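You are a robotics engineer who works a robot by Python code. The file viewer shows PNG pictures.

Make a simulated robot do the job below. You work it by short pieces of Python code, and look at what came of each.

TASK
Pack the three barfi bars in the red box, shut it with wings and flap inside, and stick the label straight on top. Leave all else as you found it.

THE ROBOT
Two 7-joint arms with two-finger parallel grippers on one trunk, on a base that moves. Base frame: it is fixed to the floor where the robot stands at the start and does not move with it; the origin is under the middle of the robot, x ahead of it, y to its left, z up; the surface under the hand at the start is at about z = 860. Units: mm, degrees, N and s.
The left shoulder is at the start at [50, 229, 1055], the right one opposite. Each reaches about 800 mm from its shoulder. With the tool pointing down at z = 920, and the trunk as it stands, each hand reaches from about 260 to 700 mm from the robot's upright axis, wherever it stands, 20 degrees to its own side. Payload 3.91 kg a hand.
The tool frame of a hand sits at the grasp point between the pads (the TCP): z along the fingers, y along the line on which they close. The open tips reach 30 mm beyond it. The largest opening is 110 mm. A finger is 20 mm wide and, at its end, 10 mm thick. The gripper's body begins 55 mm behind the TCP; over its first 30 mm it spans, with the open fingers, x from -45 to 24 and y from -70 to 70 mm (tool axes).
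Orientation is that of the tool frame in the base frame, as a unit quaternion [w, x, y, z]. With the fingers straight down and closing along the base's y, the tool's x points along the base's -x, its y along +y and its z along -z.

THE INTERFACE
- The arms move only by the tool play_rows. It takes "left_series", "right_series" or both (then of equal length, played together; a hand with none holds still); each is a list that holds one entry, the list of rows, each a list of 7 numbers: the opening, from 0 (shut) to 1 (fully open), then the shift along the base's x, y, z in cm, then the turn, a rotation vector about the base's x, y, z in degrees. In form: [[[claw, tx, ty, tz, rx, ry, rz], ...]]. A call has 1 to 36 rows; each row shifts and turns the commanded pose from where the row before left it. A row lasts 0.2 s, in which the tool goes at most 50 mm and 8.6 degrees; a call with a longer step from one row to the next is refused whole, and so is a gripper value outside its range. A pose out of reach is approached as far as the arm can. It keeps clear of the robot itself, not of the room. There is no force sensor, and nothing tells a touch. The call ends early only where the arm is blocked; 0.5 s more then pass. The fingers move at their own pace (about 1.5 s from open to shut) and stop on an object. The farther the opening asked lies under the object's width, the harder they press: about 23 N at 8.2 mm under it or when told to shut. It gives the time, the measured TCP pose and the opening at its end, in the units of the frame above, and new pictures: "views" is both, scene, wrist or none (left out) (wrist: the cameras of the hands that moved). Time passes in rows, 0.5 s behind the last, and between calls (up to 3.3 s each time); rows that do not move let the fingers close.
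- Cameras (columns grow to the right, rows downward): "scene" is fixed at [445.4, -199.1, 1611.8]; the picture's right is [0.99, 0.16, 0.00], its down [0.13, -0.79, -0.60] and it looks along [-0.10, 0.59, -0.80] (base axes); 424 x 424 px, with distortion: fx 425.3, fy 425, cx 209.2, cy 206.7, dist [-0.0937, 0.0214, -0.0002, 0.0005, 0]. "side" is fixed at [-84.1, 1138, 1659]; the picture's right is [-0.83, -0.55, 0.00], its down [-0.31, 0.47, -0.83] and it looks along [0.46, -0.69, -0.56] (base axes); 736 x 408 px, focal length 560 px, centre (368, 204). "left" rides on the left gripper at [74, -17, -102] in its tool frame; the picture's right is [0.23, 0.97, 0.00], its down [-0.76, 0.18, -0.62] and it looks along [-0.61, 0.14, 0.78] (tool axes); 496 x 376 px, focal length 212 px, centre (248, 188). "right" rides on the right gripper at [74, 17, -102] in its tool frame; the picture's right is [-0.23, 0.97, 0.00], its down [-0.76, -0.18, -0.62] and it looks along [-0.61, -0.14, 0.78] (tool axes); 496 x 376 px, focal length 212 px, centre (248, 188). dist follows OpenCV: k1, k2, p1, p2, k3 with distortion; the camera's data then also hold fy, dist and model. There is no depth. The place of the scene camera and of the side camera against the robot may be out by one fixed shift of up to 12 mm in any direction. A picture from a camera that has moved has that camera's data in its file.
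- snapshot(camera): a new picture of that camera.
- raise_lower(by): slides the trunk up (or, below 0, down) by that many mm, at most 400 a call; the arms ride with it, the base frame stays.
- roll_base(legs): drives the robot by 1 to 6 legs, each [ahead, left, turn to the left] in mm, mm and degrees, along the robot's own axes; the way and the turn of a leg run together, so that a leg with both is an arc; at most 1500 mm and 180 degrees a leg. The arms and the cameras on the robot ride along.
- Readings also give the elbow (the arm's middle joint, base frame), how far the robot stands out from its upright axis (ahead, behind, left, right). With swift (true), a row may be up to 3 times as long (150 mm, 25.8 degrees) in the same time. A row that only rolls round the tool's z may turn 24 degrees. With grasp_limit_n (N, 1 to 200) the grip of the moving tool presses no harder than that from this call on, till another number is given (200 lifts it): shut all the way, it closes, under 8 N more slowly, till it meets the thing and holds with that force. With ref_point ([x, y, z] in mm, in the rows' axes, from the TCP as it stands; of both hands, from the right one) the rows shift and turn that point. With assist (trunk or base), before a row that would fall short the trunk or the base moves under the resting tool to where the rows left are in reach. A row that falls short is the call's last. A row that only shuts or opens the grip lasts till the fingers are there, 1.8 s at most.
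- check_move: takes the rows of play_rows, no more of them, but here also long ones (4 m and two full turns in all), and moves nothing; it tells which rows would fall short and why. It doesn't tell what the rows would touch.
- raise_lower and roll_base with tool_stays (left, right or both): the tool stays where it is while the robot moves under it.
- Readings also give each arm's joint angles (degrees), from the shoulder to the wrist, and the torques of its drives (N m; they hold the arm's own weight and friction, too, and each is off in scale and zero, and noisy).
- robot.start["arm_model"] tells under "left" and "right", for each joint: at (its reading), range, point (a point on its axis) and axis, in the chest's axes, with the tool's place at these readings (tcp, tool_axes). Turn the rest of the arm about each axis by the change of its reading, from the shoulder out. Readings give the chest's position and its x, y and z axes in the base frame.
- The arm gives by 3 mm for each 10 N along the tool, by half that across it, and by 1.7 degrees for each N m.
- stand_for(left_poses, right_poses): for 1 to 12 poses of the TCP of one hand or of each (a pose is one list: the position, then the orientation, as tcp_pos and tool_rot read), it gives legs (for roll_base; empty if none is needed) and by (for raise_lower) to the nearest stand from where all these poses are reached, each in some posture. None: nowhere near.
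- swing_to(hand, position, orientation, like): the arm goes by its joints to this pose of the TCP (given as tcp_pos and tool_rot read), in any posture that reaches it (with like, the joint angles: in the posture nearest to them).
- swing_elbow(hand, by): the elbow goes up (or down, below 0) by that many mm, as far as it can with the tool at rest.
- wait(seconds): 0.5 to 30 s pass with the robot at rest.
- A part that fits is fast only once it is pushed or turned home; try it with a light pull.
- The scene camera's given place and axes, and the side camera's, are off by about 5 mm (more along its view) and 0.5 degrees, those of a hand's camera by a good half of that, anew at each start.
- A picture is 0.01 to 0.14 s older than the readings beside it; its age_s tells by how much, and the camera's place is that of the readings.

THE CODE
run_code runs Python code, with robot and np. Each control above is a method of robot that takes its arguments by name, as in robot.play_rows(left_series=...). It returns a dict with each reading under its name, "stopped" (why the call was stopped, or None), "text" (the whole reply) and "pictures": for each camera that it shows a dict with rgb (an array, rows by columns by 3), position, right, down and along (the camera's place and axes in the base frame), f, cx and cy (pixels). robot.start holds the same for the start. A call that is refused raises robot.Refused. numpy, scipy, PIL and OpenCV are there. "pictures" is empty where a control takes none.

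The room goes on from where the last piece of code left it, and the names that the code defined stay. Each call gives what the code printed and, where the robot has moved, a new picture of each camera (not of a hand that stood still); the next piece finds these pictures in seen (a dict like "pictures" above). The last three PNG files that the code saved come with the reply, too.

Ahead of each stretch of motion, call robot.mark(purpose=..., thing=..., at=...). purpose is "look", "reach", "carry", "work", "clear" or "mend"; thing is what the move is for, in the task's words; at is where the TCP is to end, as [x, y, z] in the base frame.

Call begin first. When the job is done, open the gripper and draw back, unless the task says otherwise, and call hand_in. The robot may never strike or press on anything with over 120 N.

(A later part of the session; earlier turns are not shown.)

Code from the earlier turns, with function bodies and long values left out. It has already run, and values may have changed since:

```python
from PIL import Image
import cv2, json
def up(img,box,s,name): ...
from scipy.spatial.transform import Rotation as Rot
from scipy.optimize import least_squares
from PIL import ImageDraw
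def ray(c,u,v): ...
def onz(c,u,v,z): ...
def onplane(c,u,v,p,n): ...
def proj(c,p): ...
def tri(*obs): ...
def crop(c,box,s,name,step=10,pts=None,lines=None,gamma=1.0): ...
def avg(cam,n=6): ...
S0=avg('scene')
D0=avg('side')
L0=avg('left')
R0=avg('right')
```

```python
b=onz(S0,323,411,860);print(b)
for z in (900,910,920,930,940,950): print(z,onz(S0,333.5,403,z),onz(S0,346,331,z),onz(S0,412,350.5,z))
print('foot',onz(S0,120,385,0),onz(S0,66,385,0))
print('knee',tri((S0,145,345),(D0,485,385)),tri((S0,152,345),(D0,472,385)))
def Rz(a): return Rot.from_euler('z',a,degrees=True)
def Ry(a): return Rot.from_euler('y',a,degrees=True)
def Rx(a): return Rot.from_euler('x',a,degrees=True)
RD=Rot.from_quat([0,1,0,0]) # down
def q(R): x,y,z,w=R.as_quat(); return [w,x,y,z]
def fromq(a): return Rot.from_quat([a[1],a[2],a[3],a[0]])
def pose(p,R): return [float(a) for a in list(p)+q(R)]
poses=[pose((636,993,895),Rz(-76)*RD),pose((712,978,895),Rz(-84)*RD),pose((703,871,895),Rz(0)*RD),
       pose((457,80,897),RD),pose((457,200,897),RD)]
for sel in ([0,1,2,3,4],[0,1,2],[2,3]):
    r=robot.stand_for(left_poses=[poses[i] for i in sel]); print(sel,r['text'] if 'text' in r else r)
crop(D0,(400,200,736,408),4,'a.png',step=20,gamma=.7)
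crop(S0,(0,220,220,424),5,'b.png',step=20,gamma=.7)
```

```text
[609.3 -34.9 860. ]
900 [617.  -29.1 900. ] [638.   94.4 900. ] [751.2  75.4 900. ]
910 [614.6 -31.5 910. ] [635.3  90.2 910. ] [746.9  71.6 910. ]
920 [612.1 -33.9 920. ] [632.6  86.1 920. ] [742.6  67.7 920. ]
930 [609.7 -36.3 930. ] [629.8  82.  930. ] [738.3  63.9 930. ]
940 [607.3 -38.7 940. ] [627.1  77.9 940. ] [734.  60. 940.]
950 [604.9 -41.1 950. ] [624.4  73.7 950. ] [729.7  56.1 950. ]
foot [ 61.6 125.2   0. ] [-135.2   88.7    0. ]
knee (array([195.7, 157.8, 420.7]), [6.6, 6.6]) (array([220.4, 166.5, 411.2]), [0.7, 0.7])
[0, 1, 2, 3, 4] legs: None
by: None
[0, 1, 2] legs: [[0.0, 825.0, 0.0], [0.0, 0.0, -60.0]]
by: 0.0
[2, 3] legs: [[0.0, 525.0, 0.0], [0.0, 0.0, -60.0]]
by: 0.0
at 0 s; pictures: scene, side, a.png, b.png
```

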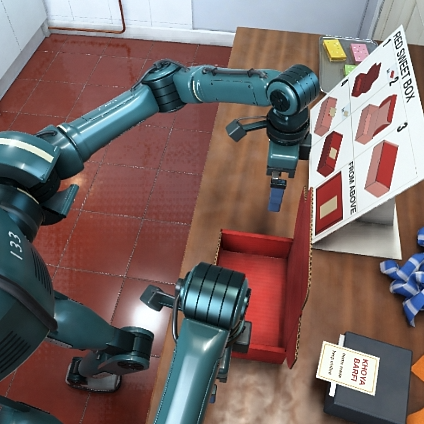

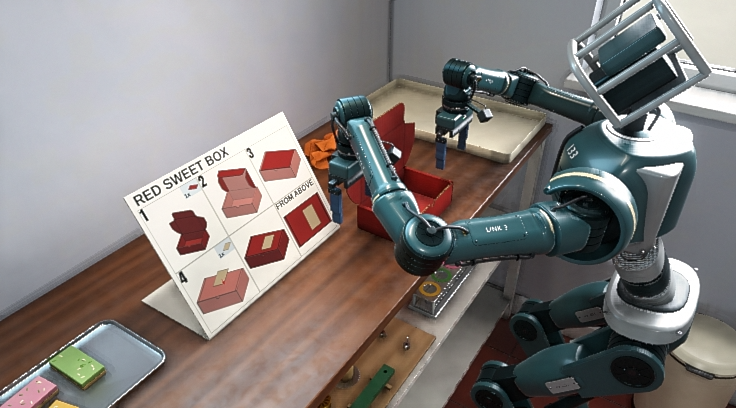

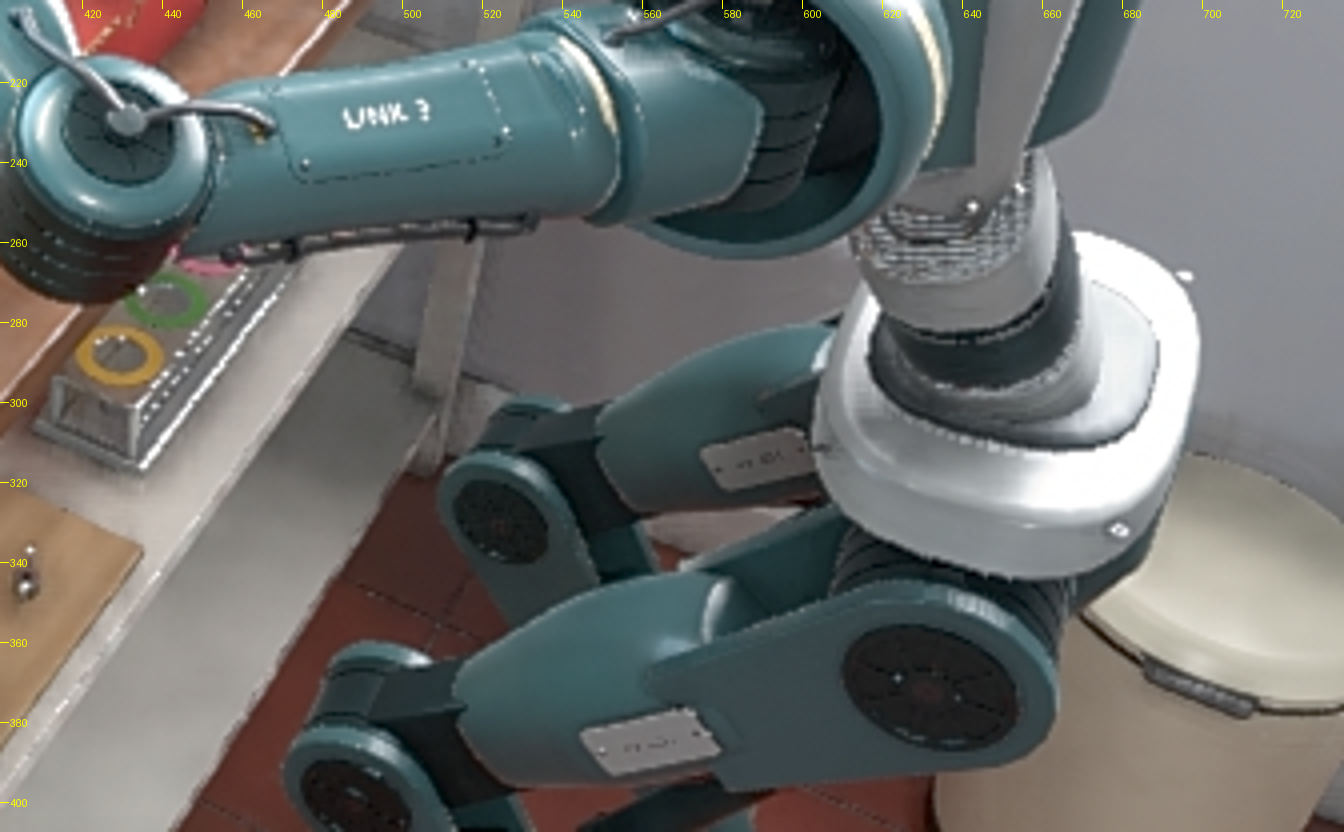

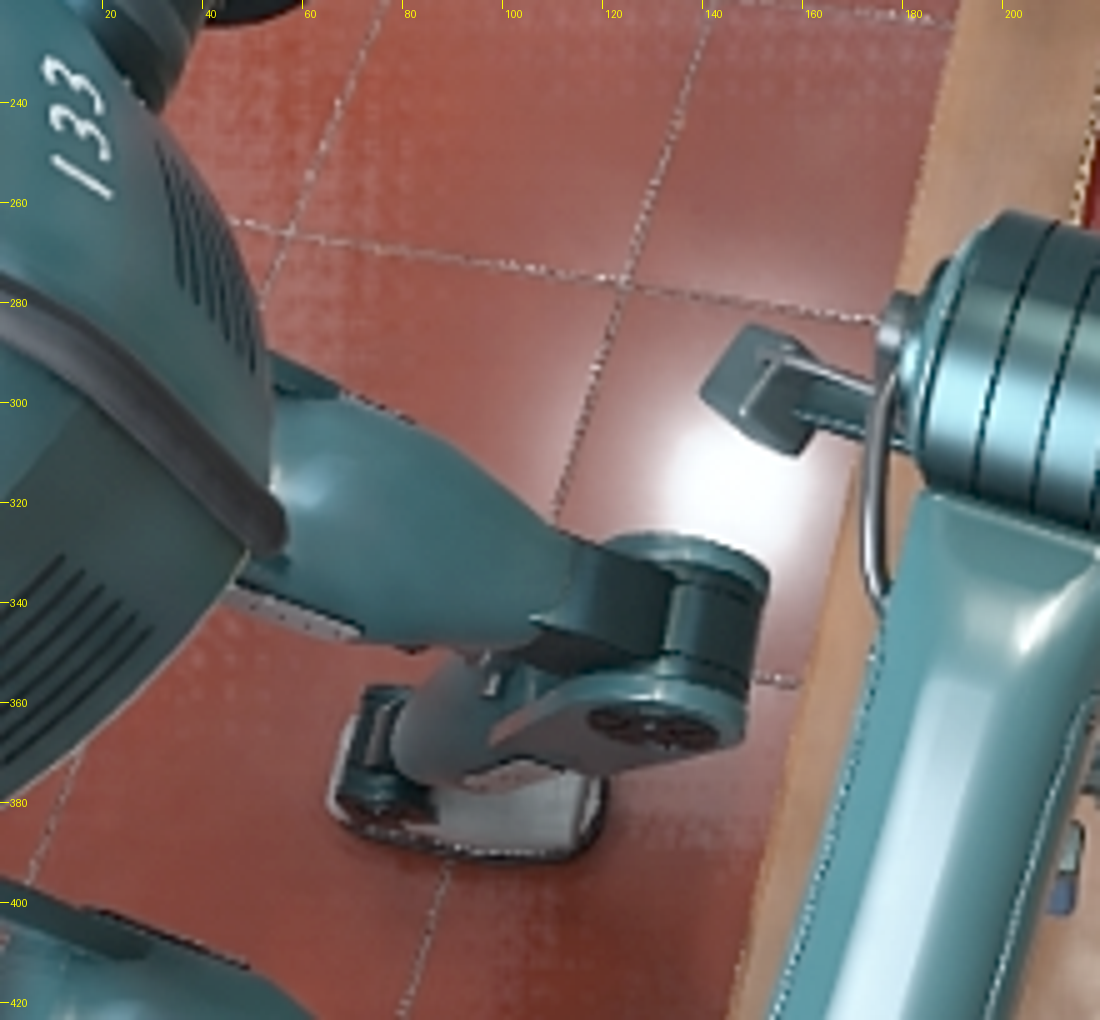

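```python
st=robot.start
def totool(h,s,p): return fromq(s[h+'_tool_rot']).inv().apply(np.array(p)-np.array(s[h+'_tcp_pos']))
tp=np.array(st['right_tcp_pos'])
for uv in [(327,126),(343,123),(357,142),(369,142),(422,194),(396,200),(430,195),(452,215)]:
    print(uv,totool('right',st,onplane(R0,*uv,tp+[-10,0,0],[1,0,0])))
print('bin',onz(D0,700,360,450),'cab',onz(S0,48,35,0),onz(S0,0,95,0),onz(S0,230,46,0))
AM=st['arm_model']
def fk(h,j):
    m=AM[h]; R=np.eye(3); t=np.zeros(3); pts=[];axs=[]
    for i in range(7):
        p=np.array(m['point'][i]); a=np.array(m['axis'][i]); a=a/np.linalg.norm(a)
        pts.append(R@p+t); axs.append(R@a)
        Ri=Rot.from_rotvec(a*np.radians(j[i]-m['at'][i])).as_matrix()
        t=R@(p-Ri@p)+t; R=R@Ri
    return R@np.array(m['tcp'])+t, R@np.array(m['tool_axes']).T, np.array(pts), np.array(axs)
def ik(h,p,R,chest,head,j0,elz=None,w=0.02):
    m=AM[h]; rg=np.array(m['range']); H=Rz(head)
    pl=H.inv().apply(np.array(p,float)-chest); Rl=(H.inv()*R).as_matrix()
    j0=np.clip(np.array(j0,float),rg[:,0]+.5,rg[:,1]-.5)
    def f(j):
        a,B,pts,_=fk(h,j); e=[a-pl,300*Rot.from_matrix(B@Rl.T).as_rotvec(),w*(j-j0)]
        if elz is not None: e.append([0.03*(pts[3][2]+chest[2]-elz)])
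        return np.concatenate(e)
    s=least_squares(f,j0,bounds=(rg[:,0],rg[:,1]),max_nfev=60)
    a,B,pts,_=fk(h,s.x)
    return s.x,round(float(np.linalg.norm(s.fun[:6])),1),H.apply(pts[3])+chest
def T(yaw,t): return Rz(yaw)*Ry(-t)*RD
for base,head in [((0,540),-60),((10,500),-50),((10,480),-45)]:
  for t in (15,25):
    print(base,head,t); j=AM['left']['at']
    for c,yaw in [((636,993),103.6),((712,978),96.5),((703,871),1.5),((540,600),40),((457,200),0),((457,80),0)]:
      for z in (897,1000):
        p=np.array([*c,z])-Rz(yaw).apply([22*np.sin(np.radians(t)),0,0])
        jj,e,el=ik('left',p,T(yaw,t),np.array([*base,1055.]),head,j,elz=1060)
        print('  ',c,z,e,jj.round(),el.round())
```

```text
(327, 126) [10.  53.4 30.5]
(343, 123) [10.  63.2 29.9]
(357, 142) [10.  61.7  3.9]
(369, 142) [10.  66.8  1.6]
(422, 194) [ 10.   67.3 -41.2]
(396, 200) [ 10.   57.9 -42.1]
(430, 195) [ 10.   69.4 -42.3]
(452, 215) [ 10.   69.7 -52.5]
bin [-273.3 -221.7  450. ] cab [-1106.8  2276.2     0. ] [-1139.   1607.3     0. ] [ 172.9 2319.8    0. ]
(0, 540) -60 15
   (636, 993) 897 0.0 [ 90. 129. -85.  64.  73. -97.  97.] [ 353.  894. 1058.]
   (636, 993) 1000 0.0 [  90.  123.  -61.   58.   57. -115.   88.] [ 380.  879. 1064.]
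   (712, 978) 897 0.0 [ 89. 112. -83.  41.  71. -93.  84.] [ 429.  844. 1059.]
   (712, 978) 1000 0.1 [  80.  104.  -38.   31.   37. -108.   71.] [ 458.  813. 1081.]
   (703, 871) 897 0.0 [ 90. 130. -85.  78.  86. -80.  10.] [ 350.  895. 1056.]
   (703, 871) 1000 0.0 [  92.  124.  -65.   73.   78. -101.    8.] [ 375.  882. 1058.]
   (540, 600) 897 0.0 [  89.  115.  -84.  133.   81. -101.  117.] [ 418.  854. 1059.]
   (540, 600) 1000 0.0 [  80.  111.  -54.  127.   95. -115.  115.] [ 431.  840. 1084.]
   (457, 200) 897 0.0 [  90.   39.  -85.   93.   76. -101.  112.] [ 505.  481. 1056.]
   (457, 200) 1000 0.0 [  95.   36.  -73.   88.   78. -115.  108.] [ 497.  466. 1081.]
   (457, 80) 897 0.0 [ 90.  15. -84.  54.  72. -97.  98.] [ 429.  379. 1057.]
   (457, 80) 1000 0.0 [  91.    9.  -59.   47.   52. -113.   88.] [ 404.  359. 1072.]
(0, 540) -60 25
   (636, 993) 897 0.0 [ 89. 128. -87.  69.  65. -98. 103.] [ 357.  892. 1058.]
   (636, 993) 1000 0.0 [  90.  124.  -65.   64.   52. -115.   91.] [ 378.  881. 1064.]
   (712, 978) 897 0.0 [ 88. 113. -86.  49.  65. -93.  91.] [ 424.  848. 1060.]
   (712, 978) 1000 0.0 [  89.  107.  -56.   43.   38. -109.   78.] [ 447.  826. 1068.]
   (703, 871) 897 0.0 [ 90. 136. -87.  88.  84. -68.  14.] [ 316.  908. 1056.]
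   (703, 871) 1000 0.0 [ 92. 132. -68.  83.  81. -89.  11.] [ 338.  900. 1056.]
   (540, 600) 897 0.0 [  88.  111.  -85.  138.   72. -106.  123.] [ 433.  840. 1059.]
   (540, 600) 1000 0.1 [  68.  111.  -46.  132.   90. -115.  119.] [ 434.  833. 1106.]
   (457, 200) 897 0.0 [  90.   37.  -87.   97.   68. -105.  117.] [ 500.  470. 1056.]
   (457, 200) 1000 0.0 [  98.   34.  -80.   92.   74. -115.  111.] [ 493.  463. 1096.]
   (457, 80) 897 0.0 [ 90.  14. -87.  59.  64. -98. 103.] [ 425.  375. 1057.]
   (457, 80) 1000 0.0 [  91.    9.  -64.   54.   48. -114.   91.] [ 405.  360. 1069.]
(10, 500) -50 15
   (636, 993) 897 0.0 [ 89. 118. -85.  62.  73. -96.  96.] [ 353.  888. 1058.]
   (636, 993) 1000 0.0 [  91.  111.  -60.   55.   54. -115.   86.] [ 382.  872. 1063.]
   (712, 978) 897 0.0 [ 86. 100. -80.  37.  71. -92.  82.] [ 432.  834. 1061.]
   (712, 978) 1000 0.2 [ 122.   87.  -58.   24.   14. -107.   65.] [ 469.  790. 1082.]
   (703, 871) 897 0.0 [ 90. 119. -85.  76.  87. -80.   9.] [ 349.  890. 1057.]
   (703, 871) 1000 0.0 [  93.  113.  -65.   71.   78. -100.    7.] [ 375.  877. 1058.]
   (540, 600) 897 0.0 [  88.  105.  -83.  132.   80. -100.  115.] [ 411.  852. 1060.]
   (540, 600) 1000 0.1 [  72.  102.  -47.  126.   94. -115.  114.] [ 425.  838. 1083.]
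   (457, 200) 897 0.0 [  90.   30.  -85.   93.   76. -100.  111.] [ 501.  483. 1056.]
   (457, 200) 1000 0.0 [  94.   26.  -72.   88.   78. -115.  107.] [ 493.  468. 1081.]
   (457, 80) 897 0.0 [ 90.   6. -84.  54.  72. -97.  97.] [ 426.  379. 1057.]
   (457, 80) 1000 0.0 [  91.   -0.  -59.   47.   53. -113.   87.] [ 402.  359. 1072.]
(10, 500) -50 25
   (636, 993) 897 0.0 [ 89. 117. -87.  67.  65. -97. 102.] [ 357.  886. 1059.]
   (636, 993) 1000 0.0 [  91.  112.  -65.   62.   49. -115.   90.] [ 379.  874. 1061.]
   (712, 978) 897 0.0 [ 85. 102. -84.  46.  65. -92.  90.] [ 426.  839. 1061.]
   (712, 978) 1000 0.0 [  95.   94.  -56.   39.   31. -108.   75.] [ 451.  813. 1066.]
   (703, 871) 897 0.0 [ 90. 125. -87.  86.  84. -68.  13.] [ 315.  904. 1056.]
   (703, 871) 1000 0.0 [ 92. 121. -69.  82.  80. -88.  10.] [ 337.  896. 1057.]
   (540, 600) 897 0.0 [  86.  102.  -83.  137.   72. -106.  122.] [ 426.  839. 1060.]
   (540, 600) 1000 0.1 [  53.  103.  -30.  131.   89. -115.  118.] [ 428.  832. 1104.]
   (457, 200) 897 0.0 [  90.   27.  -88.   97.   68. -104.  116.] [ 496.  471. 1056.]
   (457, 200) 1000 0.0 [  97.   25.  -78.   92.   73. -115.  110.] [ 489.  464. 1095.]
   (457, 80) 897 0.0 [ 90.   5. -87.  59.  64. -98. 102.] [ 422.  375. 1057.]
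   (457, 80) 1000 0.0 [  91.    0.  -64.   54.   48. -114.   91.] [ 403.  360. 1069.]
(10, 480) -45 15
   (636, 993) 897 0.0 [ 89. 110. -84.  58.  73. -96.  95.] [ 355.  880. 1059.]
   (636, 993) 1000 0.0 [  93.  103.  -59.   51.   50. -115.   84.] [ 385.  861. 1063.]
   (712, 978) 897 0.0 [ 85.  90. -75.  28.  66. -92.  78.] [ 439.  813. 1059.]
   (712, 978) 1000 3.0 [130.  76. -79.   9.  27. -99.  65.] [ 465.  769. 1117.]
   (703, 871) 897 0.0 [ 89. 112. -85.  73.  87. -80.   8.] [ 349.  883. 1058.]
   (703, 871) 1000 0.0 [  93.  106.  -65.   68.   76. -100.    5.] [ 374.  868. 1059.]
   (540, 600) 897 0.0 [  86.  100.  -81.  130.   80. -100.  113.] [ 402.  849. 1060.]
   (540, 600) 1000 0.1 [  62.   97.  -36.  124.   93. -115.  111.] [ 416.  835. 1081.]
   (457, 200) 897 0.0 [  90.   26.  -85.   92.   76. -100.  110.] [ 493.  485. 1057.]
   (457, 200) 1000 0.0 [  93.   22.  -71.   87.   77. -115.  105.] [ 485.  469. 1079.]
   (457, 80) 897 0.0 [ 90.   2. -84.  54.  72. -96.  96.] [ 419.  379. 1058.]
   (457, 80) 1000 0.0 [  91.   -5.  -59.   47.   52. -113.   86.] [ 395.  360. 1073.]
(10, 480) -45 25
   (636, 993) 897 0.0 [ 88. 110. -86.  63.  65. -97. 100.] [ 358.  878. 1060.]
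   (636, 993) 1000 0.0 [  92.  104.  -64.   58.   47. -114.   88.] [ 380.  864. 1062.]
   (712, 978) 897 0.0 [ 81.  93. -79.  40.  63. -91.  87.] [ 429.  824. 1059.]
   (712, 978) 1000 0.1 [ 106.   85.  -64.   31.   28. -105.   72.] [ 453.  795. 1075.]
   (703, 871) 897 0.0 [ 90. 119. -87.  83.  85. -68.  12.] [ 314.  898. 1057.]
   (703, 871) 1000 0.0 [ 93. 114. -69.  79.  80. -88.   9.] [ 336.  889. 1057.]
   (540, 600) 897 0.0 [  84.   97.  -81.  135.   71. -105.  120.] [ 415.  838. 1060.]
   (540, 600) 1000 0.1 [  35.   99.  -13.  130.   87. -115.  116.] [ 419.  830. 1100.]
   (457, 200) 897 0.0 [  90.   24.  -88.   96.   68. -104.  114.] [ 489.  475. 1056.]
   (457, 200) 1000 0.0 [  96.   21.  -77.   92.   72. -115.  109.] [ 482.  466. 1092.]
   (457, 80) 897 0.0 [ 90.   1. -88.  59.  64. -98. 101.] [ 416.  377. 1057.]
   (457, 80) 1000 0.0 [  91.   -4.  -64.   54.   48. -113.   90.] [ 397.  361. 1069.]
at 0 s; pictures: none, as the robot has not moved
```

```python
from scipy.interpolate import PchipInterpolator
from scipy.spatial.transform import Slerp
CMD={}; LAST={'r':st}
def sync(r,hands=('left','right')):
    for h in hands:
        o=CMD[h][2] if h in CMD else 110.
        CMD[h]=[np.array(r[h+'_tcp_pos'],float),fromq(r[h+'_tool_rot']),o]
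sync(st)
def samples(h,wps,v=40,w=7,n=None,ease=True,start=None,lin=False):
    p0,R0_,o0=start or CMD[h]
    Ps=[p0];Rs=[R0_];Os=[o0];s=[0]
    for wp in wps:
        p=np.array(wp[0],float) if wp[0] is not None else Ps[-1]; R=wp[1] if len(wp)>1 and wp[1] is not None else Rs[-1]
        o=wp[2] if len(wp)>2 and wp[2] is not None else Os[-1]
        vv=wp[3] if len(wp)>3 else v
        s.append(s[-1]+max(np.linalg.norm(p-Ps[-1])/vv,np.degrees((R*Rs[-1].inv()).magnitude())/w,1e-3)); Ps.append(p);Rs.append(R);Os.append(o)
    s=np.array(s); Ps=np.array(Ps)
    fp=(lambda t:np.array([np.interp(t,s,Ps[:,i]) for i in range(3)])) if lin else PchipInterpolator(s,Ps)
    fr=Slerp(s,Rot.concatenate(Rs))
    N=n or int(np.ceil(s[-1]+(1.5 if ease and s[-1]>1.5 else 0)))
    while True:
        wt=np.ones(N)
        if ease and N>=4: wt[0]=wt[-1]=.45; wt[1]=wt[-2]=.85
        ts=np.minimum(np.cumsum(wt)/wt.sum()*s[-1],s[-1])
        out=[(fp(t),fr(t),Os[min(max(np.searchsorted(s,t-1e-9),1),len(s)-1)]) for t in ts]
        pp=np.array([p0]+[o[0] for o in out])
        rr=[R0_]+[o[1] for o in out]
        if n or (np.linalg.norm(np.diff(pp,axis=0),axis=1).max()<49 and max(np.degrees((b*a.inv()).magnitude()) for a,b in zip(rr[:-1],rr[1:]))<8.4): return out
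        N+=1
def torows(h,sm):
    p,R,_=CMD[h]; rows=[]
    for a,B,o in sm:
        rows.append([float(np.clip(o/110,0,1))]+[float(x) for x in (a-p)/10]+[float(x) for x in np.degrees((B*R.inv()).as_rotvec())]); p,R=a,B
    return rows
def report(r):
    LAST['r']=r
    print('t',r['clock'],'stopped',r['stopped'],'base',r['robot x, y, heading'],'chest',r['chest position'])
    for h in ('left','right'):
        p=np.array(r[h+'_tcp_pos']);R=fromq(r[h+'_tool_rot'])
        print(h,p,'err',p-CMD[h][0],'rot err',np.degrees((R*CMD[h][1].inv()).as_rotvec()),'open',r[h+'_opening'],'elbow',r[h+'_elbow'],'\n   j',r[h+'_joint angles'],'tq',r[h+'_joint torques'])
def check(**sm):
    r=robot.check_move(**{h+'_series':[torows(h,s)] for h,s in sm.items()}); print(r['text']); return r
def play(left=None,right=None,quiet=False,**kw):
    sm={h:list(s) for h,s in (('left',left),('right',right)) if s}
    N=max(len(s) for s in sm.values())
    for s in sm.values(): s+= [s[-1]]*(N-len(s))
    for i in range(0,N,36):
        r=robot.play_rows(**{h+'_series':[torows(h,s[i:i+36])] for h,s in sm.items()},**kw)
        for h,s in sm.items(): CMD[h]=list(s[i:i+36][-1])
        if r['stopped']: print(r['text']); break
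    LAST['r']=r
    if not quiet or r['stopped']: report(r)
    if r['stopped']: sync(r,sm.keys()); raise RuntimeError('stopped')
    return r
def grip(h,o,**kw):
    return play(**{h:[(CMD[h][0],CMD[h][1],o)]},**kw)
BASE=np.array([0,540.,0]); HEAD=-60
Rg=T(1.5,20); preG=np.array([696,871,897.])-110*Rg.apply([0,0,1])
rel=Rz(60).apply(preG-BASE); Rrel=Rz(60)*Rg; print(preG,rel)
sm=samples('left',[((330,600,1010),T(30,10),64),(rel,Rrel,64)]); print(len(sm)); check(left=sm)
print(onz(D0,705,345,450),onz(D0,705,345,600),onplane(D0,632,372,[0,200,0],[0,1,0]),onplane(D0,697,290,[0,0,0],[0,1,0]))
```

```text
[ 658.4  870.  1000.4] [  43.4  735.2 1000.4]
18
every row is in reach
[-277.5 -288.5  450. ] [-253.5 -111.5  600. ] [-117.5  200.   725.6] [-181.4    0.   831.4]
at 0 s; pictures: scene, side
```

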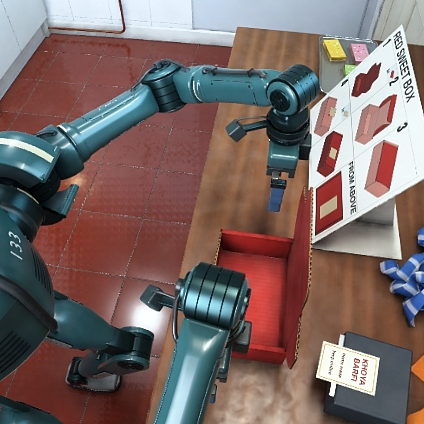

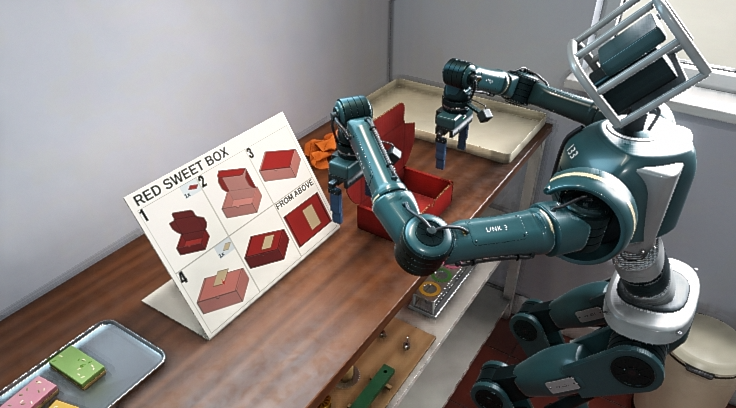

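```python
robot.mark(purpose='reach',thing='green barfi bar',at=[float(x) for x in preG])
play(left=sm,quiet=True)
r=robot.roll_base(legs=[[0,150,0],[-204.2,353.7,-60]])
print(r['text']); sync(r); LAST['r']=r
```

```text
clock: 9.4
left_tcp_pos: [656.8, 877.6, 999.3]
left_tool_rot: [0.172, -0.015, 0.985, 0.002]
left_opening: 63.9
left_joint angles: [93.5, 134.3, -66.7, 87.6, 81.6, -96.3, 12.0]
left_joint torques: [-4.66, -0.69, 5.16, 0.37, -0.16, 0.46, -0.07]
left_elbow: [323.1, 910.4, 1048.4]
right_tcp_pos: [209.1, 183.4, 997.0]
right_tool_rot: [0.0, 0.497, 0.868, 0.0]
right_opening: 110.2
right_joint angles: [92.0, 12.0, -68.4, 92.7, -86.8, 111.9, -98.3]
right_joint torques: [12.39, -0.66, 5.58, 0.81, -0.02, 0.1, -0.02]
right_elbow: [-57.5, 96.6, 1073.7]
trunk travel left (down, up): [-275.0, 228.0]
robot x, y, heading: [-0.3, 540.6, -59.2]
stands out: [462.0, 295.0, 772.0, 338.0]
chest position: [0.4, 543.2, 1055.2]
chest axes: [[0.5063, -0.8623, -0.0002], [0.8623, 0.5063, 0.0002], [0.0, -0.0003, 1.0]]
at 9 s; pictures: scene, right, left, side
```

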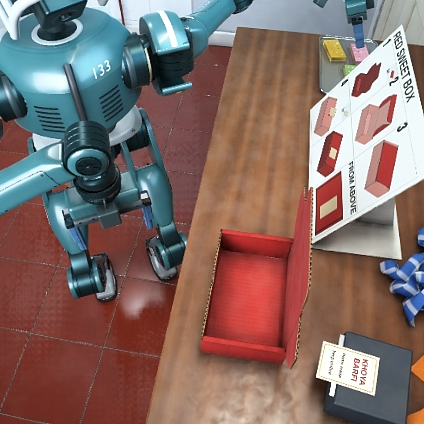

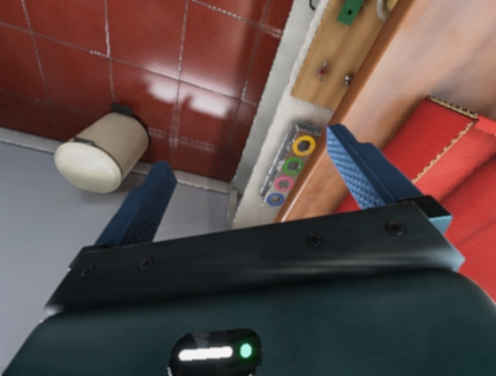

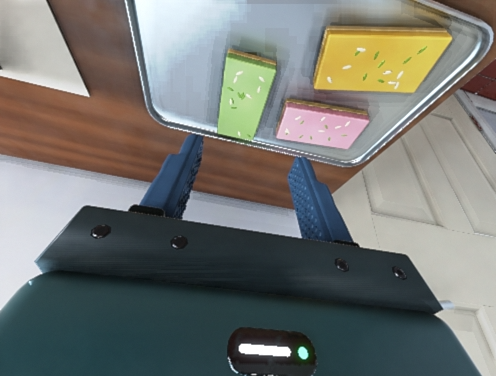

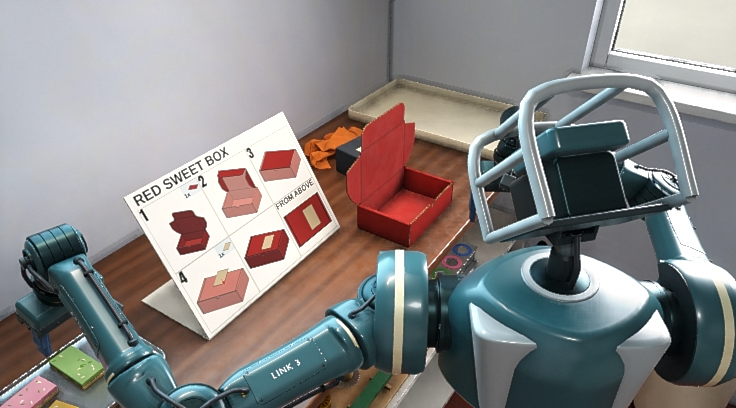

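```python
L1=avg('left',4);S1=avg('scene');D1=avg('side');R1=avg('right',4)
crop(L1,(200,10,470,170),5,'a.png')
crop(D1,(330,90,470,260),8,'b.png',gamma=.8)
crop(S1,(190,175,330,380),6,'c.png',gamma=.8)
```

```text
at 9 s; pictures: a.png, b.png, c.png
```

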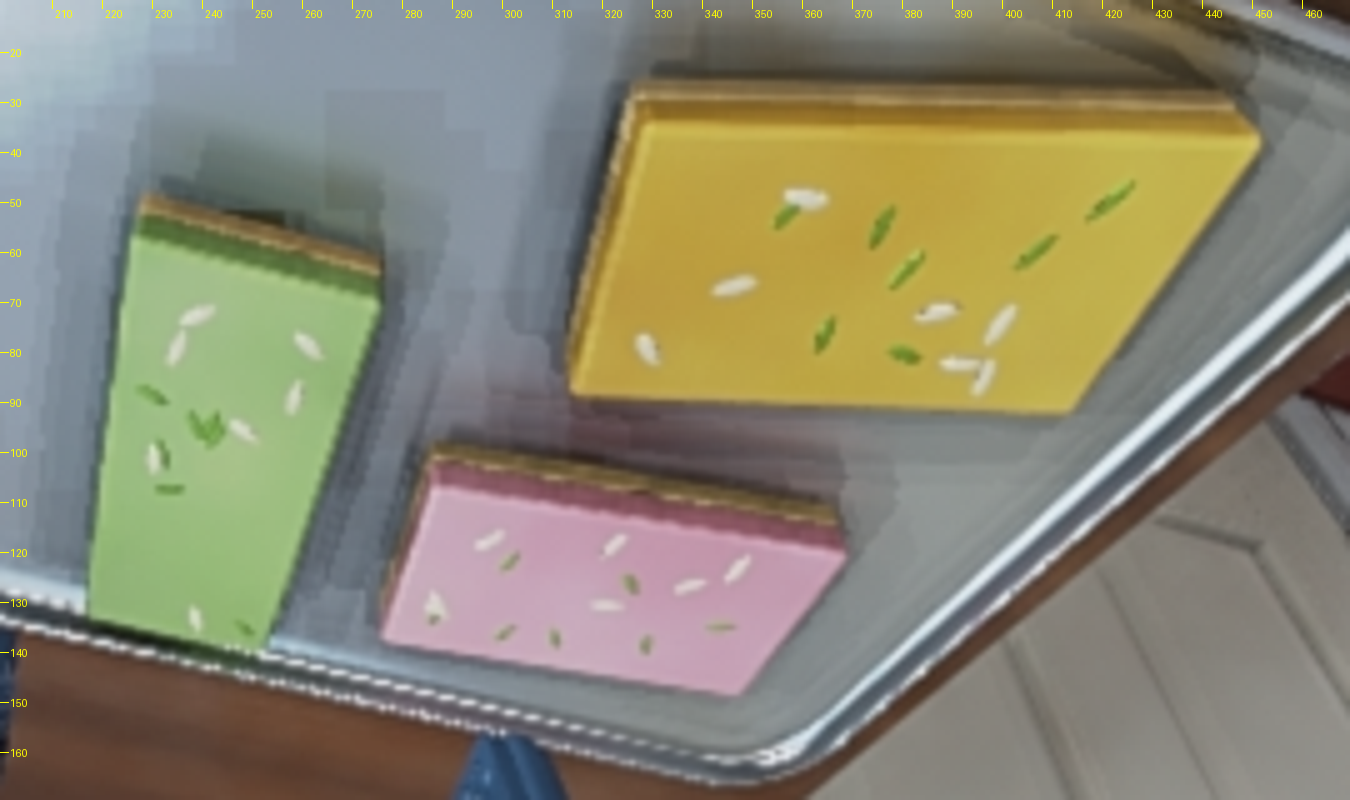

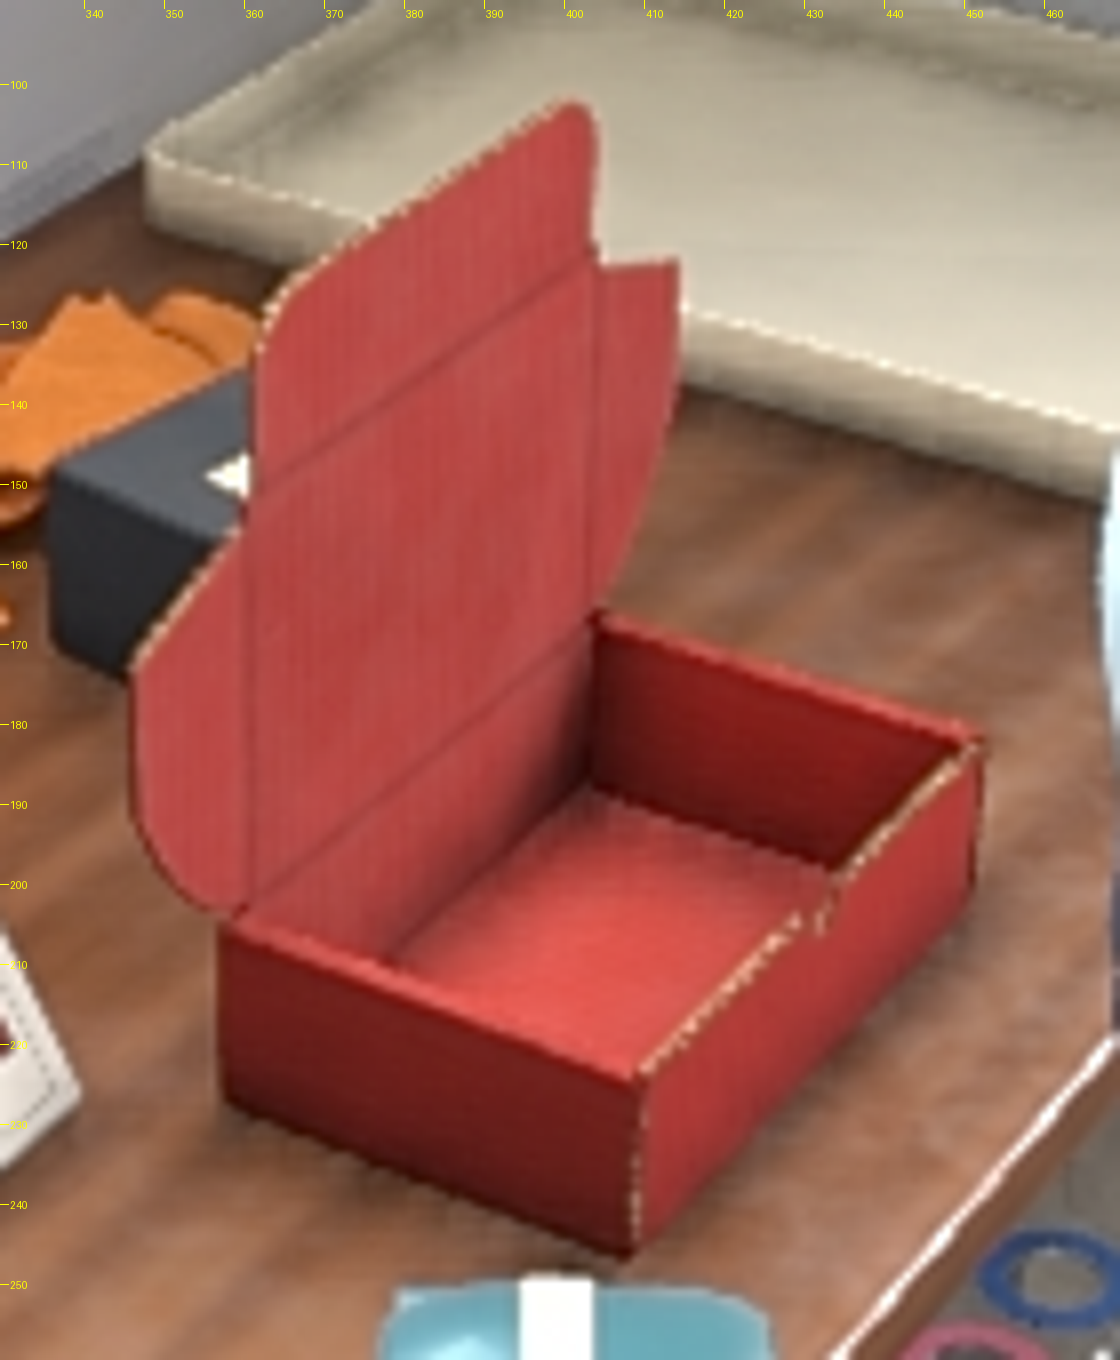

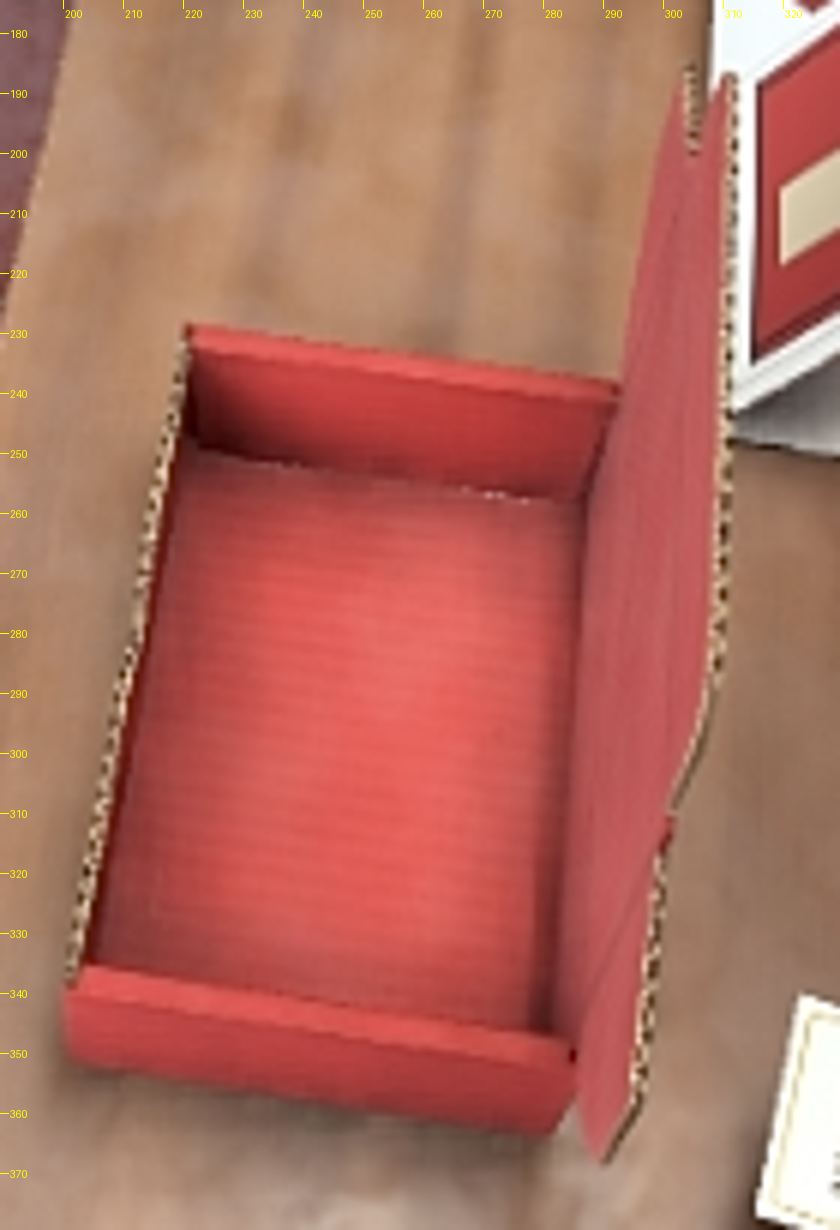

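```python
def adj(c,d):
    c=dict(c); R=Rot.from_rotvec(np.radians(d[3:6])); c['position']=c['position']+d[:3]
    for k in('right','down','along'): c[k]=R.apply(c[k])
    return c
def adjh(c,d):  # offsets in the camera's own axes
    M=np.array([c['right'],c['down'],c['along']]).T
    return adj(c,np.r_[M@d[:3],M@d[3:6]])
names=dict(bx=386,by=140,ba=0,D=140,W=218,H=66,ws=8,tz=860,bl=92,bw=45,bt=880,bb=863,gx=703,gy=871,ga=1.5,px=712,py=978,pa=96,yx=636,yy=993,ya=104,
  LL=136,LW=200,la=90,wl=46,wz=105)
keys=list(names)
def model(x):
    m=dict(zip(keys,x)); B=lambda a,b,z:np.array([m['bx'],m['by'],m['tz']])+Rz(m['ba']).apply([a,b,z])
    D,W,H,ws=m['D'],m['W']/2,m['H'],m['ws']
    def bar(k,a,b,z): return np.array([m[k+'x'],m[k+'y'],0])+Rz(m[k+'a']).apply([a*m['bl']/2,b*m['bw']/2,m[z]])
    ca,sa=np.cos(np.radians(m['la'])),np.sin(np.radians(m['la']))
    Ld=lambda s,y:B(D-3-s*ca,y,H+s*sa)
    n=len(keys); cs=lambda c:adj(c,x[n:n+6]); cd=lambda c:adj(c,x[n+6:n+12]); cl=lambda c:adjh(c,x[n+12:n+18]); cr=lambda c:adjh(c,x[n+18:n+24])
    s,d,l0,l1,r0,r1=cs(S1),cd(D1),cl(L0),cl(L1),cr(R0),cr(R1)
    O=[(s,B(0,W,H),220.3,228.5),(s,B(D-3,W,H),292.7,238),(s,B(0,-W,H),200.3,339),(s,B(D-1,-W,H),285.3,351.5),(s,B(0,-W,0),200.5,350.8),(s,B(D,-W,0),281.5,363.3),(s,B(3,-W+ws,H),203.5,335.3),
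       (d,B(0,W,H),409.3,224.8),(d,B(0,W,0),408.5,246.8),(d,B(D,W,H),356.7,204.8),(d,B(D,W,0),357.8,227),(d,B(0,-W,H),452.7,181.3),(d,B(0,-W,0),450.7,202),(d,B(D-3,-W,H),404.7,165),
       (r0,B(0,-W,0),274.5,69),(r0,B(0,-W,H),285,84.5),(r0,B(D-3,W-ws,3),461,148),(r0,B(D-3,-W+ws,H),305,211),(r0,B(D-3,-W,H),297,211.5),
       (l0,B(D,W,0),176,127),
       (d,Ld(m['LL'],m['LW']/2),360.3,151),(d,Ld(m['LL'],-m['LW']/2),403.7,121),(d,Ld(0,m['LW']/2),361,202.5),(d,Ld(0,-m['LW']/2),403,168),
       (d,Ld(m['wz'],m['LW']/2+m['wl']),345.8,173),(d,Ld(m['wz'],-m['LW']/2-m['wl']),414.3,121.8),(s,Ld(m['wz'],m['LW']/2+m['wl']),303.5,185.3),(s,Ld(m['wz'],-m['LW']/2-m['wl']),295,358),
       (l1,bar('g',-1,-1,'bt'),226,56.3),(l1,bar('g',-1,1,'bt'),275.5,70),(l1,bar('g',1,1,'bt'),251.8,139.8),(l1,bar('g',1,-1,'bt'),217,133),(l1,bar('g',-1,-1,'bb'),228.7,47.8),(l1,bar('g',-1,1,'bb'),275.8,61.5),
       (l1,bar('p',-1,1,'bt'),286,106.5),(l1,bar('p',1,1,'bt'),369.3,120.3),(l1,bar('p',1,-1,'bt'),347,148.8),(l1,bar('p',-1,-1,'bt'),275.7,137.3),(l1,bar('p',-1,1,'bb'),286,97.8),(l1,bar('p',1,1,'bb'),366,110.8),
       (l1,bar('y',-1,1,'bt'),329.5,34),(l1,bar('y',1,1,'bt'),452,37),(l1,bar('y',1,-1,'bt'),413.7,92.3),(l1,bar('y',-1,-1,'bt'),313.7,88.3),(l1,bar('y',-1,1,'bb'),326,25.5),(l1,bar('y',1,1,'bb'),444.5,27.5),
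       (d,bar('g',1,-1,'bt'),70.5,344.5),(d,bar('g',-1,-1,'bt'),103.5,366),(d,bar('g',-1,1,'bt'),81.5,384),(d,bar('g',1,1,'bt'),48.3,361.3),(d,bar('g',-1,1,'bb'),83.5,390),(d,bar('p',-1,-1,'bt'),38,375),(d,bar('p',-1,1,'bt'),56.5,385.5),(d,bar('y',-1,-1,'bt'),56.5,399.3),
       (s,bar('y',1,1,'bt'),323,39.3),(s,bar('y',1,-1,'bt'),337.5,39),(s,bar('y',-1,-1,'bt'),346,56.3),(s,bar('y',-1,1,'bt'),330.5,56.7),(s,bar('y',-1,1,'bb'),329.5,61),(s,bar('p',1,1,'bt'),350.3,43),(s,bar('p',1,-1,'bt'),365,43.5),(s,bar('p',-1,1,'bt'),355.3,60.3),(s,bar('g',-1,1,'bt'),344.5,64.3)]
    # finger tips (known in the tool frame)
    def F(h,s_,p): return np.array(s_[h+'_tcp_pos'])+fromq(s_[h+'_tool_rot']).apply(p)
    O+=[(s,F('left',st,[10,-65,30]),267.3,210),(s,F('left',st,[-10,-65,30]),278.7,211.3),(d,F('right',st,[-10,65,30]),435.7,167),(d,F('right',st,[10,65,30]),442.7,169.3),(d,F('right',st,[10,-55,30]),464,149.3),(d,F('left',st,[10,65,30]),340.5,223.5),
        (r0,F('right',st,[10,55,30]),327,126),(r0,F('right',st,[-10,55,30]),327,152),(r0,F('right',st,[10,-55,30]),166,160.5),(r0,F('right',st,[-10,-55,30]),176.5,181),
        (l0,F('left',st,[10,-55,30]),167,128),(l0,F('left',st,[-10,-55,30]),167,154),(l0,F('left',st,[10,55,30]),326,162.5),(l0,F('left',st,[-10,55,30]),316,183)]
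    return m,O
def res(x):
    m,O=model(x); n=len(keys)
    e=np.concatenate([(proj(c,p)-[u,v])/0.6 for c,p,u,v in O])
    pr=np.r_[[8]*3,[.5]*3,[8]*3,[.5]*3,[3]*3,[.3]*3,[3]*3,[.3]*3]
    return np.r_[e,x[n:]/pr,(m['tz']-860)/3,(m['bb']-m['tz']-2.5)/1.5]
sol=least_squares(res,np.r_[list(names.values()),np.zeros(24)],loss='soft_l1')
M,O=model(sol.x); print({k:round(float(v),1) for k,v in M.items()}); OFF=sol.x[len(keys):].reshape(4,6); print(np.round(OFF,2).tolist())
print(np.array([np.linalg.norm(proj(c,p)-[u,v]) for c,p,u,v in O]))
```

```text
{'bx': 387.8, 'by': 143.5, 'ba': 0.0, 'D': 140.1, 'W': 218.4, 'H': 63.5, 'ws': 7.1, 'tz': 860.5, 'bl': 91.0, 'bw': 44.8, 'bt': 878.2, 'bb': 863.0, 'gx': 698.4, 'gy': 871.6, 'ga': 1.7, 'px': 701.7, 'py': 964.1, 'pa': 96.7, 'yx': 624.8, 'yy': 971.5, 'ya': 104.8, 'LL': 134.1, 'LW': 190.1, 'la': 91.0, 'wl': 55.7, 'wz': 107.5}
[[-0.52, 9.42, -5.31, -0.52, 0.37, 0.09], [4.5, 1.78, -3.93, 0.0, 0.23, -0.25], [2.17, -2.08, 2.76, -0.04, -0.1, -0.11], [1.08, -0.7, 2.97, -0.13, 0.66, 0.13]]
[0.2 0.6 0.2 0.8 0.9 0.3 0.6 0.2 0.5 0.2 0.7 0.5 0.4 0.8 0.5 0.6 0.3 0.4
 1.5 0.2 0.7 0.8 0.3 0.6 0.3 0.2 0.2 0.1 0.3 0.2 0.7 0.5 0.3 0.4 0.2 0.1
 0.2 0.2 0.3 0.3 0.8 0.5 0.5 0.3 0.4 0.6 0.5 0.5 0.5 0.3 0.2 0.3 0.5 0.4
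 0.1 0.4 0.2 0.6 0.6 0.2 0.1 0.3 0.2 0.1 0.3 0.6 0.3 0.2 0.6 0.9 0.5 0.9
 1.6 0.3 0.6 1.  1.5]
at 9 s; pictures: none, as the robot has not moved
```

```python
fixS=lambda c:adj(c,OFF[0]); fixD=lambda c:adj(c,OFF[1]); fixL=lambda c:adjh(c,OFF[2]); fixR=lambda c:adjh(c,OFF[3])
def gpose(x,y,a,z=897.): return np.array([x,y,z])-Rz(a).apply([8,0,0]),T(a,20)
g,Rg=gpose(M['gx'],M['gy'],M['ga'])
robot.mark(purpose='reach',thing='green barfi bar',at=g.tolist())
sm=samples('left',[(g+[-10,0,40],Rg,58),(g,Rg,58,15)],v=30)
r=play(left=sm,views='wrist')
def barlines(x,y,a,z=878.2):
    return [[np.array([x,y,z])+Rz(a).apply([i*45.5,j*22.4,0]) for i,j in [(1,1),(1,-1),(-1,-1),(-1,1),(1,1)]]]
crop(fixL(r['pictures']['left']),(100,30,400,260),4,'a.png',step=20,lines=barlines(M['gx'],M['gy'],M['ga'])+barlines(M['px'],M['py'],M['pa']))
```

```text
t 11.3 stopped None base [-0.2, 540.8, -59.2] chest [0.5, 543.5, 1055.2]
left [691.9 872.2 898.5] err [1.5 0.8 1.5] rot err [-0.1  0.2  0. ] open 58.0 elbow [332.8, 902.7, 1023.5] 
   j [100.1, 133.0, -85.6, 85.2, 77.7, -81.7, 12.4] tq [-3.82, -2.79, 5.28, 0.97, -0.17, 0.52, -0.16]
right [209.2 183.8 997. ] err [0.1 0.4 0. ] rot err [0. 0. 0.] open 110.2 elbow [-57.5, 96.6, 1073.7] 
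   j [92.0, 12.0, -68.4, 92.7, -86.8, 111.9, -98.3] tq [12.27, -0.34, 5.91, 0.89, -0.04, 0.04, 0.03]
at 11 s; pictures: scene, left, side, a.png
```

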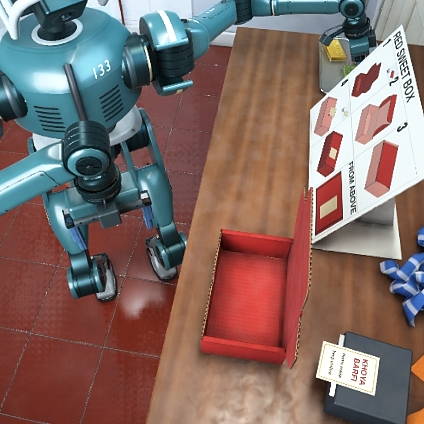

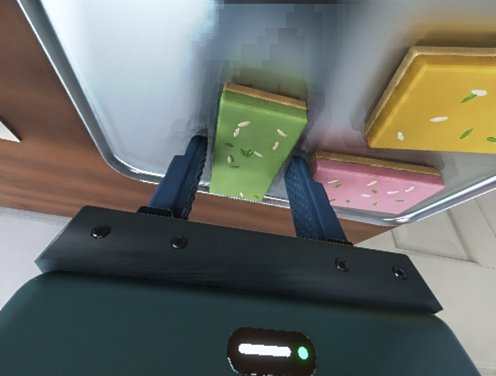

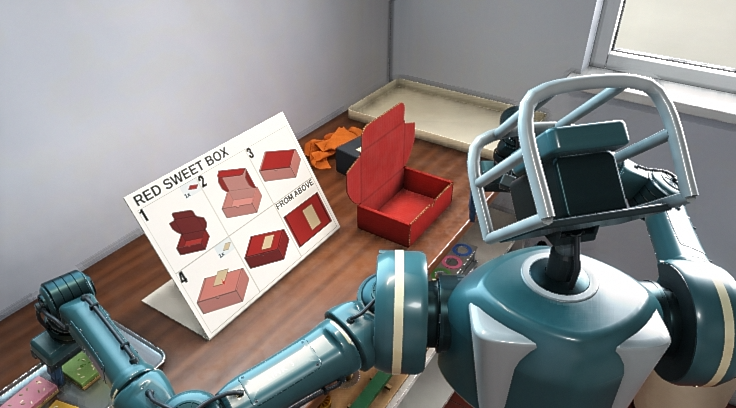

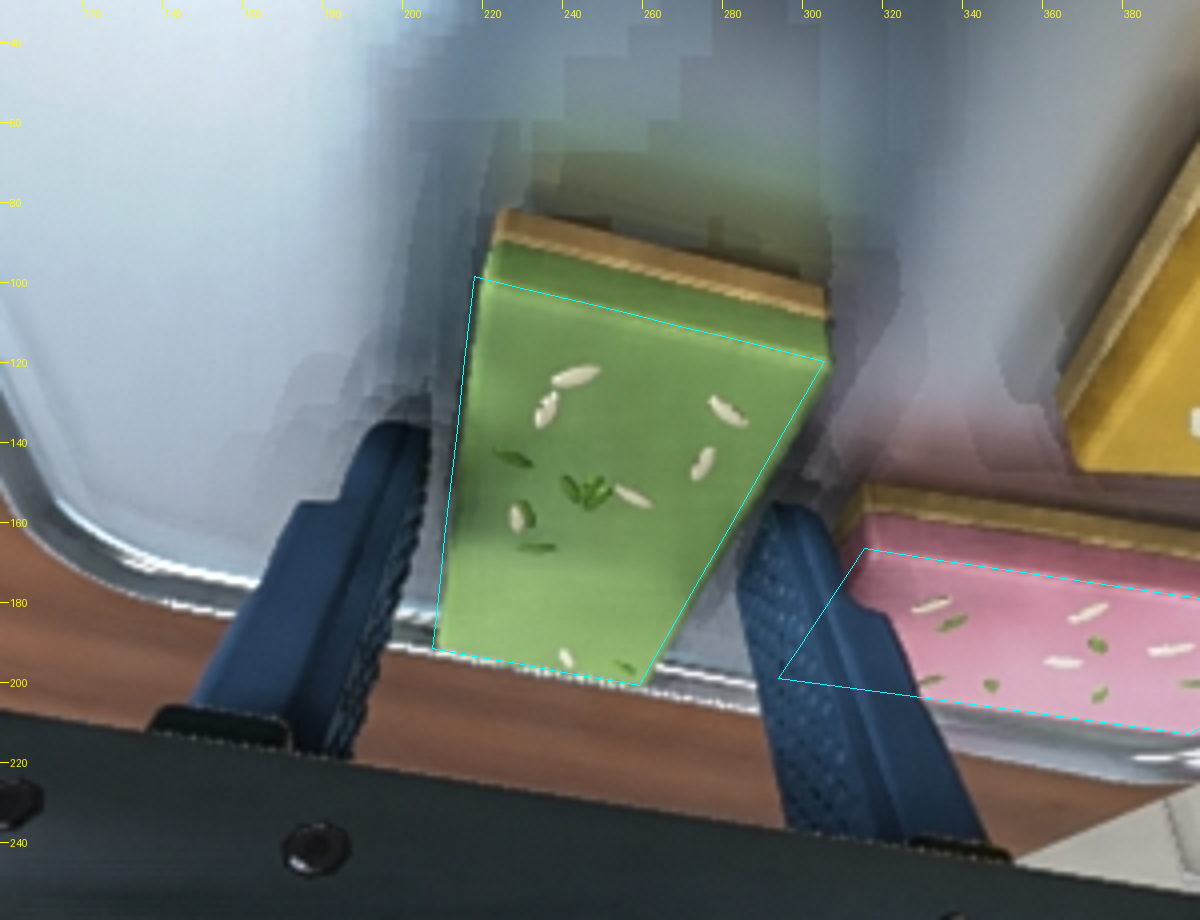

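```python
r=grip('left',0,grasp_limit_n=12,views='none')
pl,Rp=gpose(464,86,0)
robot.mark(purpose='carry',thing='green barfi bar',at=pl.tolist())
sm=samples('left',[(g+[-8,0,45],Rg,0,25),((590,770,990),T(15,20)),((510,560,1000),T(15,20)),((450,320,995),T(0,20)),((452,86,975),Rp)],v=45)
print(len(sm)); c=check(left=sm)
if 'every row' in c['text'] and 40<r['left_opening']<47: r=play(left=sm,views='wrist')
```

```text
t 12.2 stopped None base [-0.2, 540.8, -59.2] chest [0.5, 543.5, 1055.2]
left [692.1 872.2 898.5] err [1.7 0.8 1.5] rot err [-0.1  0.2  0. ] open 45.5 elbow [332.8, 902.7, 1023.5] 
   j [100.1, 133.0, -85.6, 85.1, 77.7, -81.7, 12.4] tq [-4.57, -2.98, 5.73, 0.45, -0.21, 0.47, -0.09]
right [209.2 183.8 997. ] err [0.1 0.4 0. ] rot err [0. 0. 0.] open 110.2 elbow [-57.5, 96.6, 1073.7] 
   j [92.0, 12.0, -68.4, 92.7, -86.8, 111.9, -98.3] tq [12.19, -0.36, 6.2, 0.77, 0.02, 0.02, 0.0]
25
left hand would fall short: row 22, 23, 24, 25 (row 22: joint 1, 2 at its end (1 is at the shoulder); short by 17.0 mm and 0.0 degrees; another posture of the arm reaches the last pose; with assist the robot looks for a place from which the rows are in reach)
at 12 s; pictures: scene, left, side
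```

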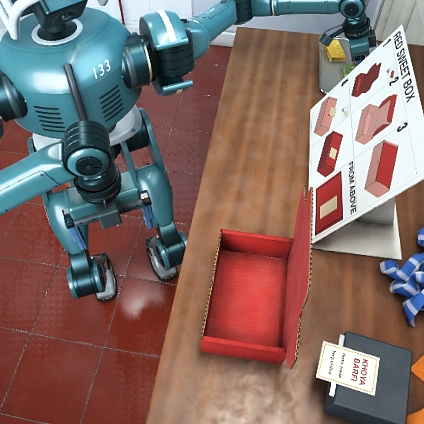

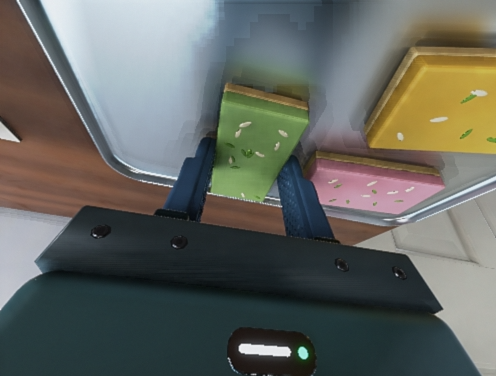

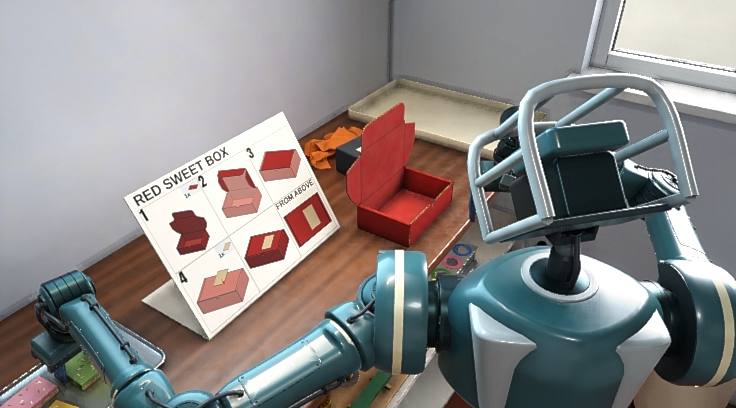

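```python
def carry(z,x,yaw,t=20,yend=86):
    return [(g+[-8,0,40],Rg,0,25),((600,760,z+5),T(yaw/2,t)),((x,560,z),T(yaw,t)),((455,330,968),T(0,20)),((452,yend,970),Rp)]
for z,x,yaw in [(950,530,0),(950,530,-20),(950,500,-20),(940,540,-30),(970,540,-30),(950,520,15)]:
    sm=samples('left',carry(z,x,yaw)+[(pl,Rp)],v=45); print(z,x,yaw,len(sm)); c=check(left=sm)
```

```text
950 530 0 28
every row is in reach
950 530 -20 28
every row is in reach
950 500 -20 28
every row is in reach
940 540 -30 28
every row is in reach
970 540 -30 28
every row is in reach
950 520 15 28
every row is in reach
at 12 s; pictures: scene, side
```

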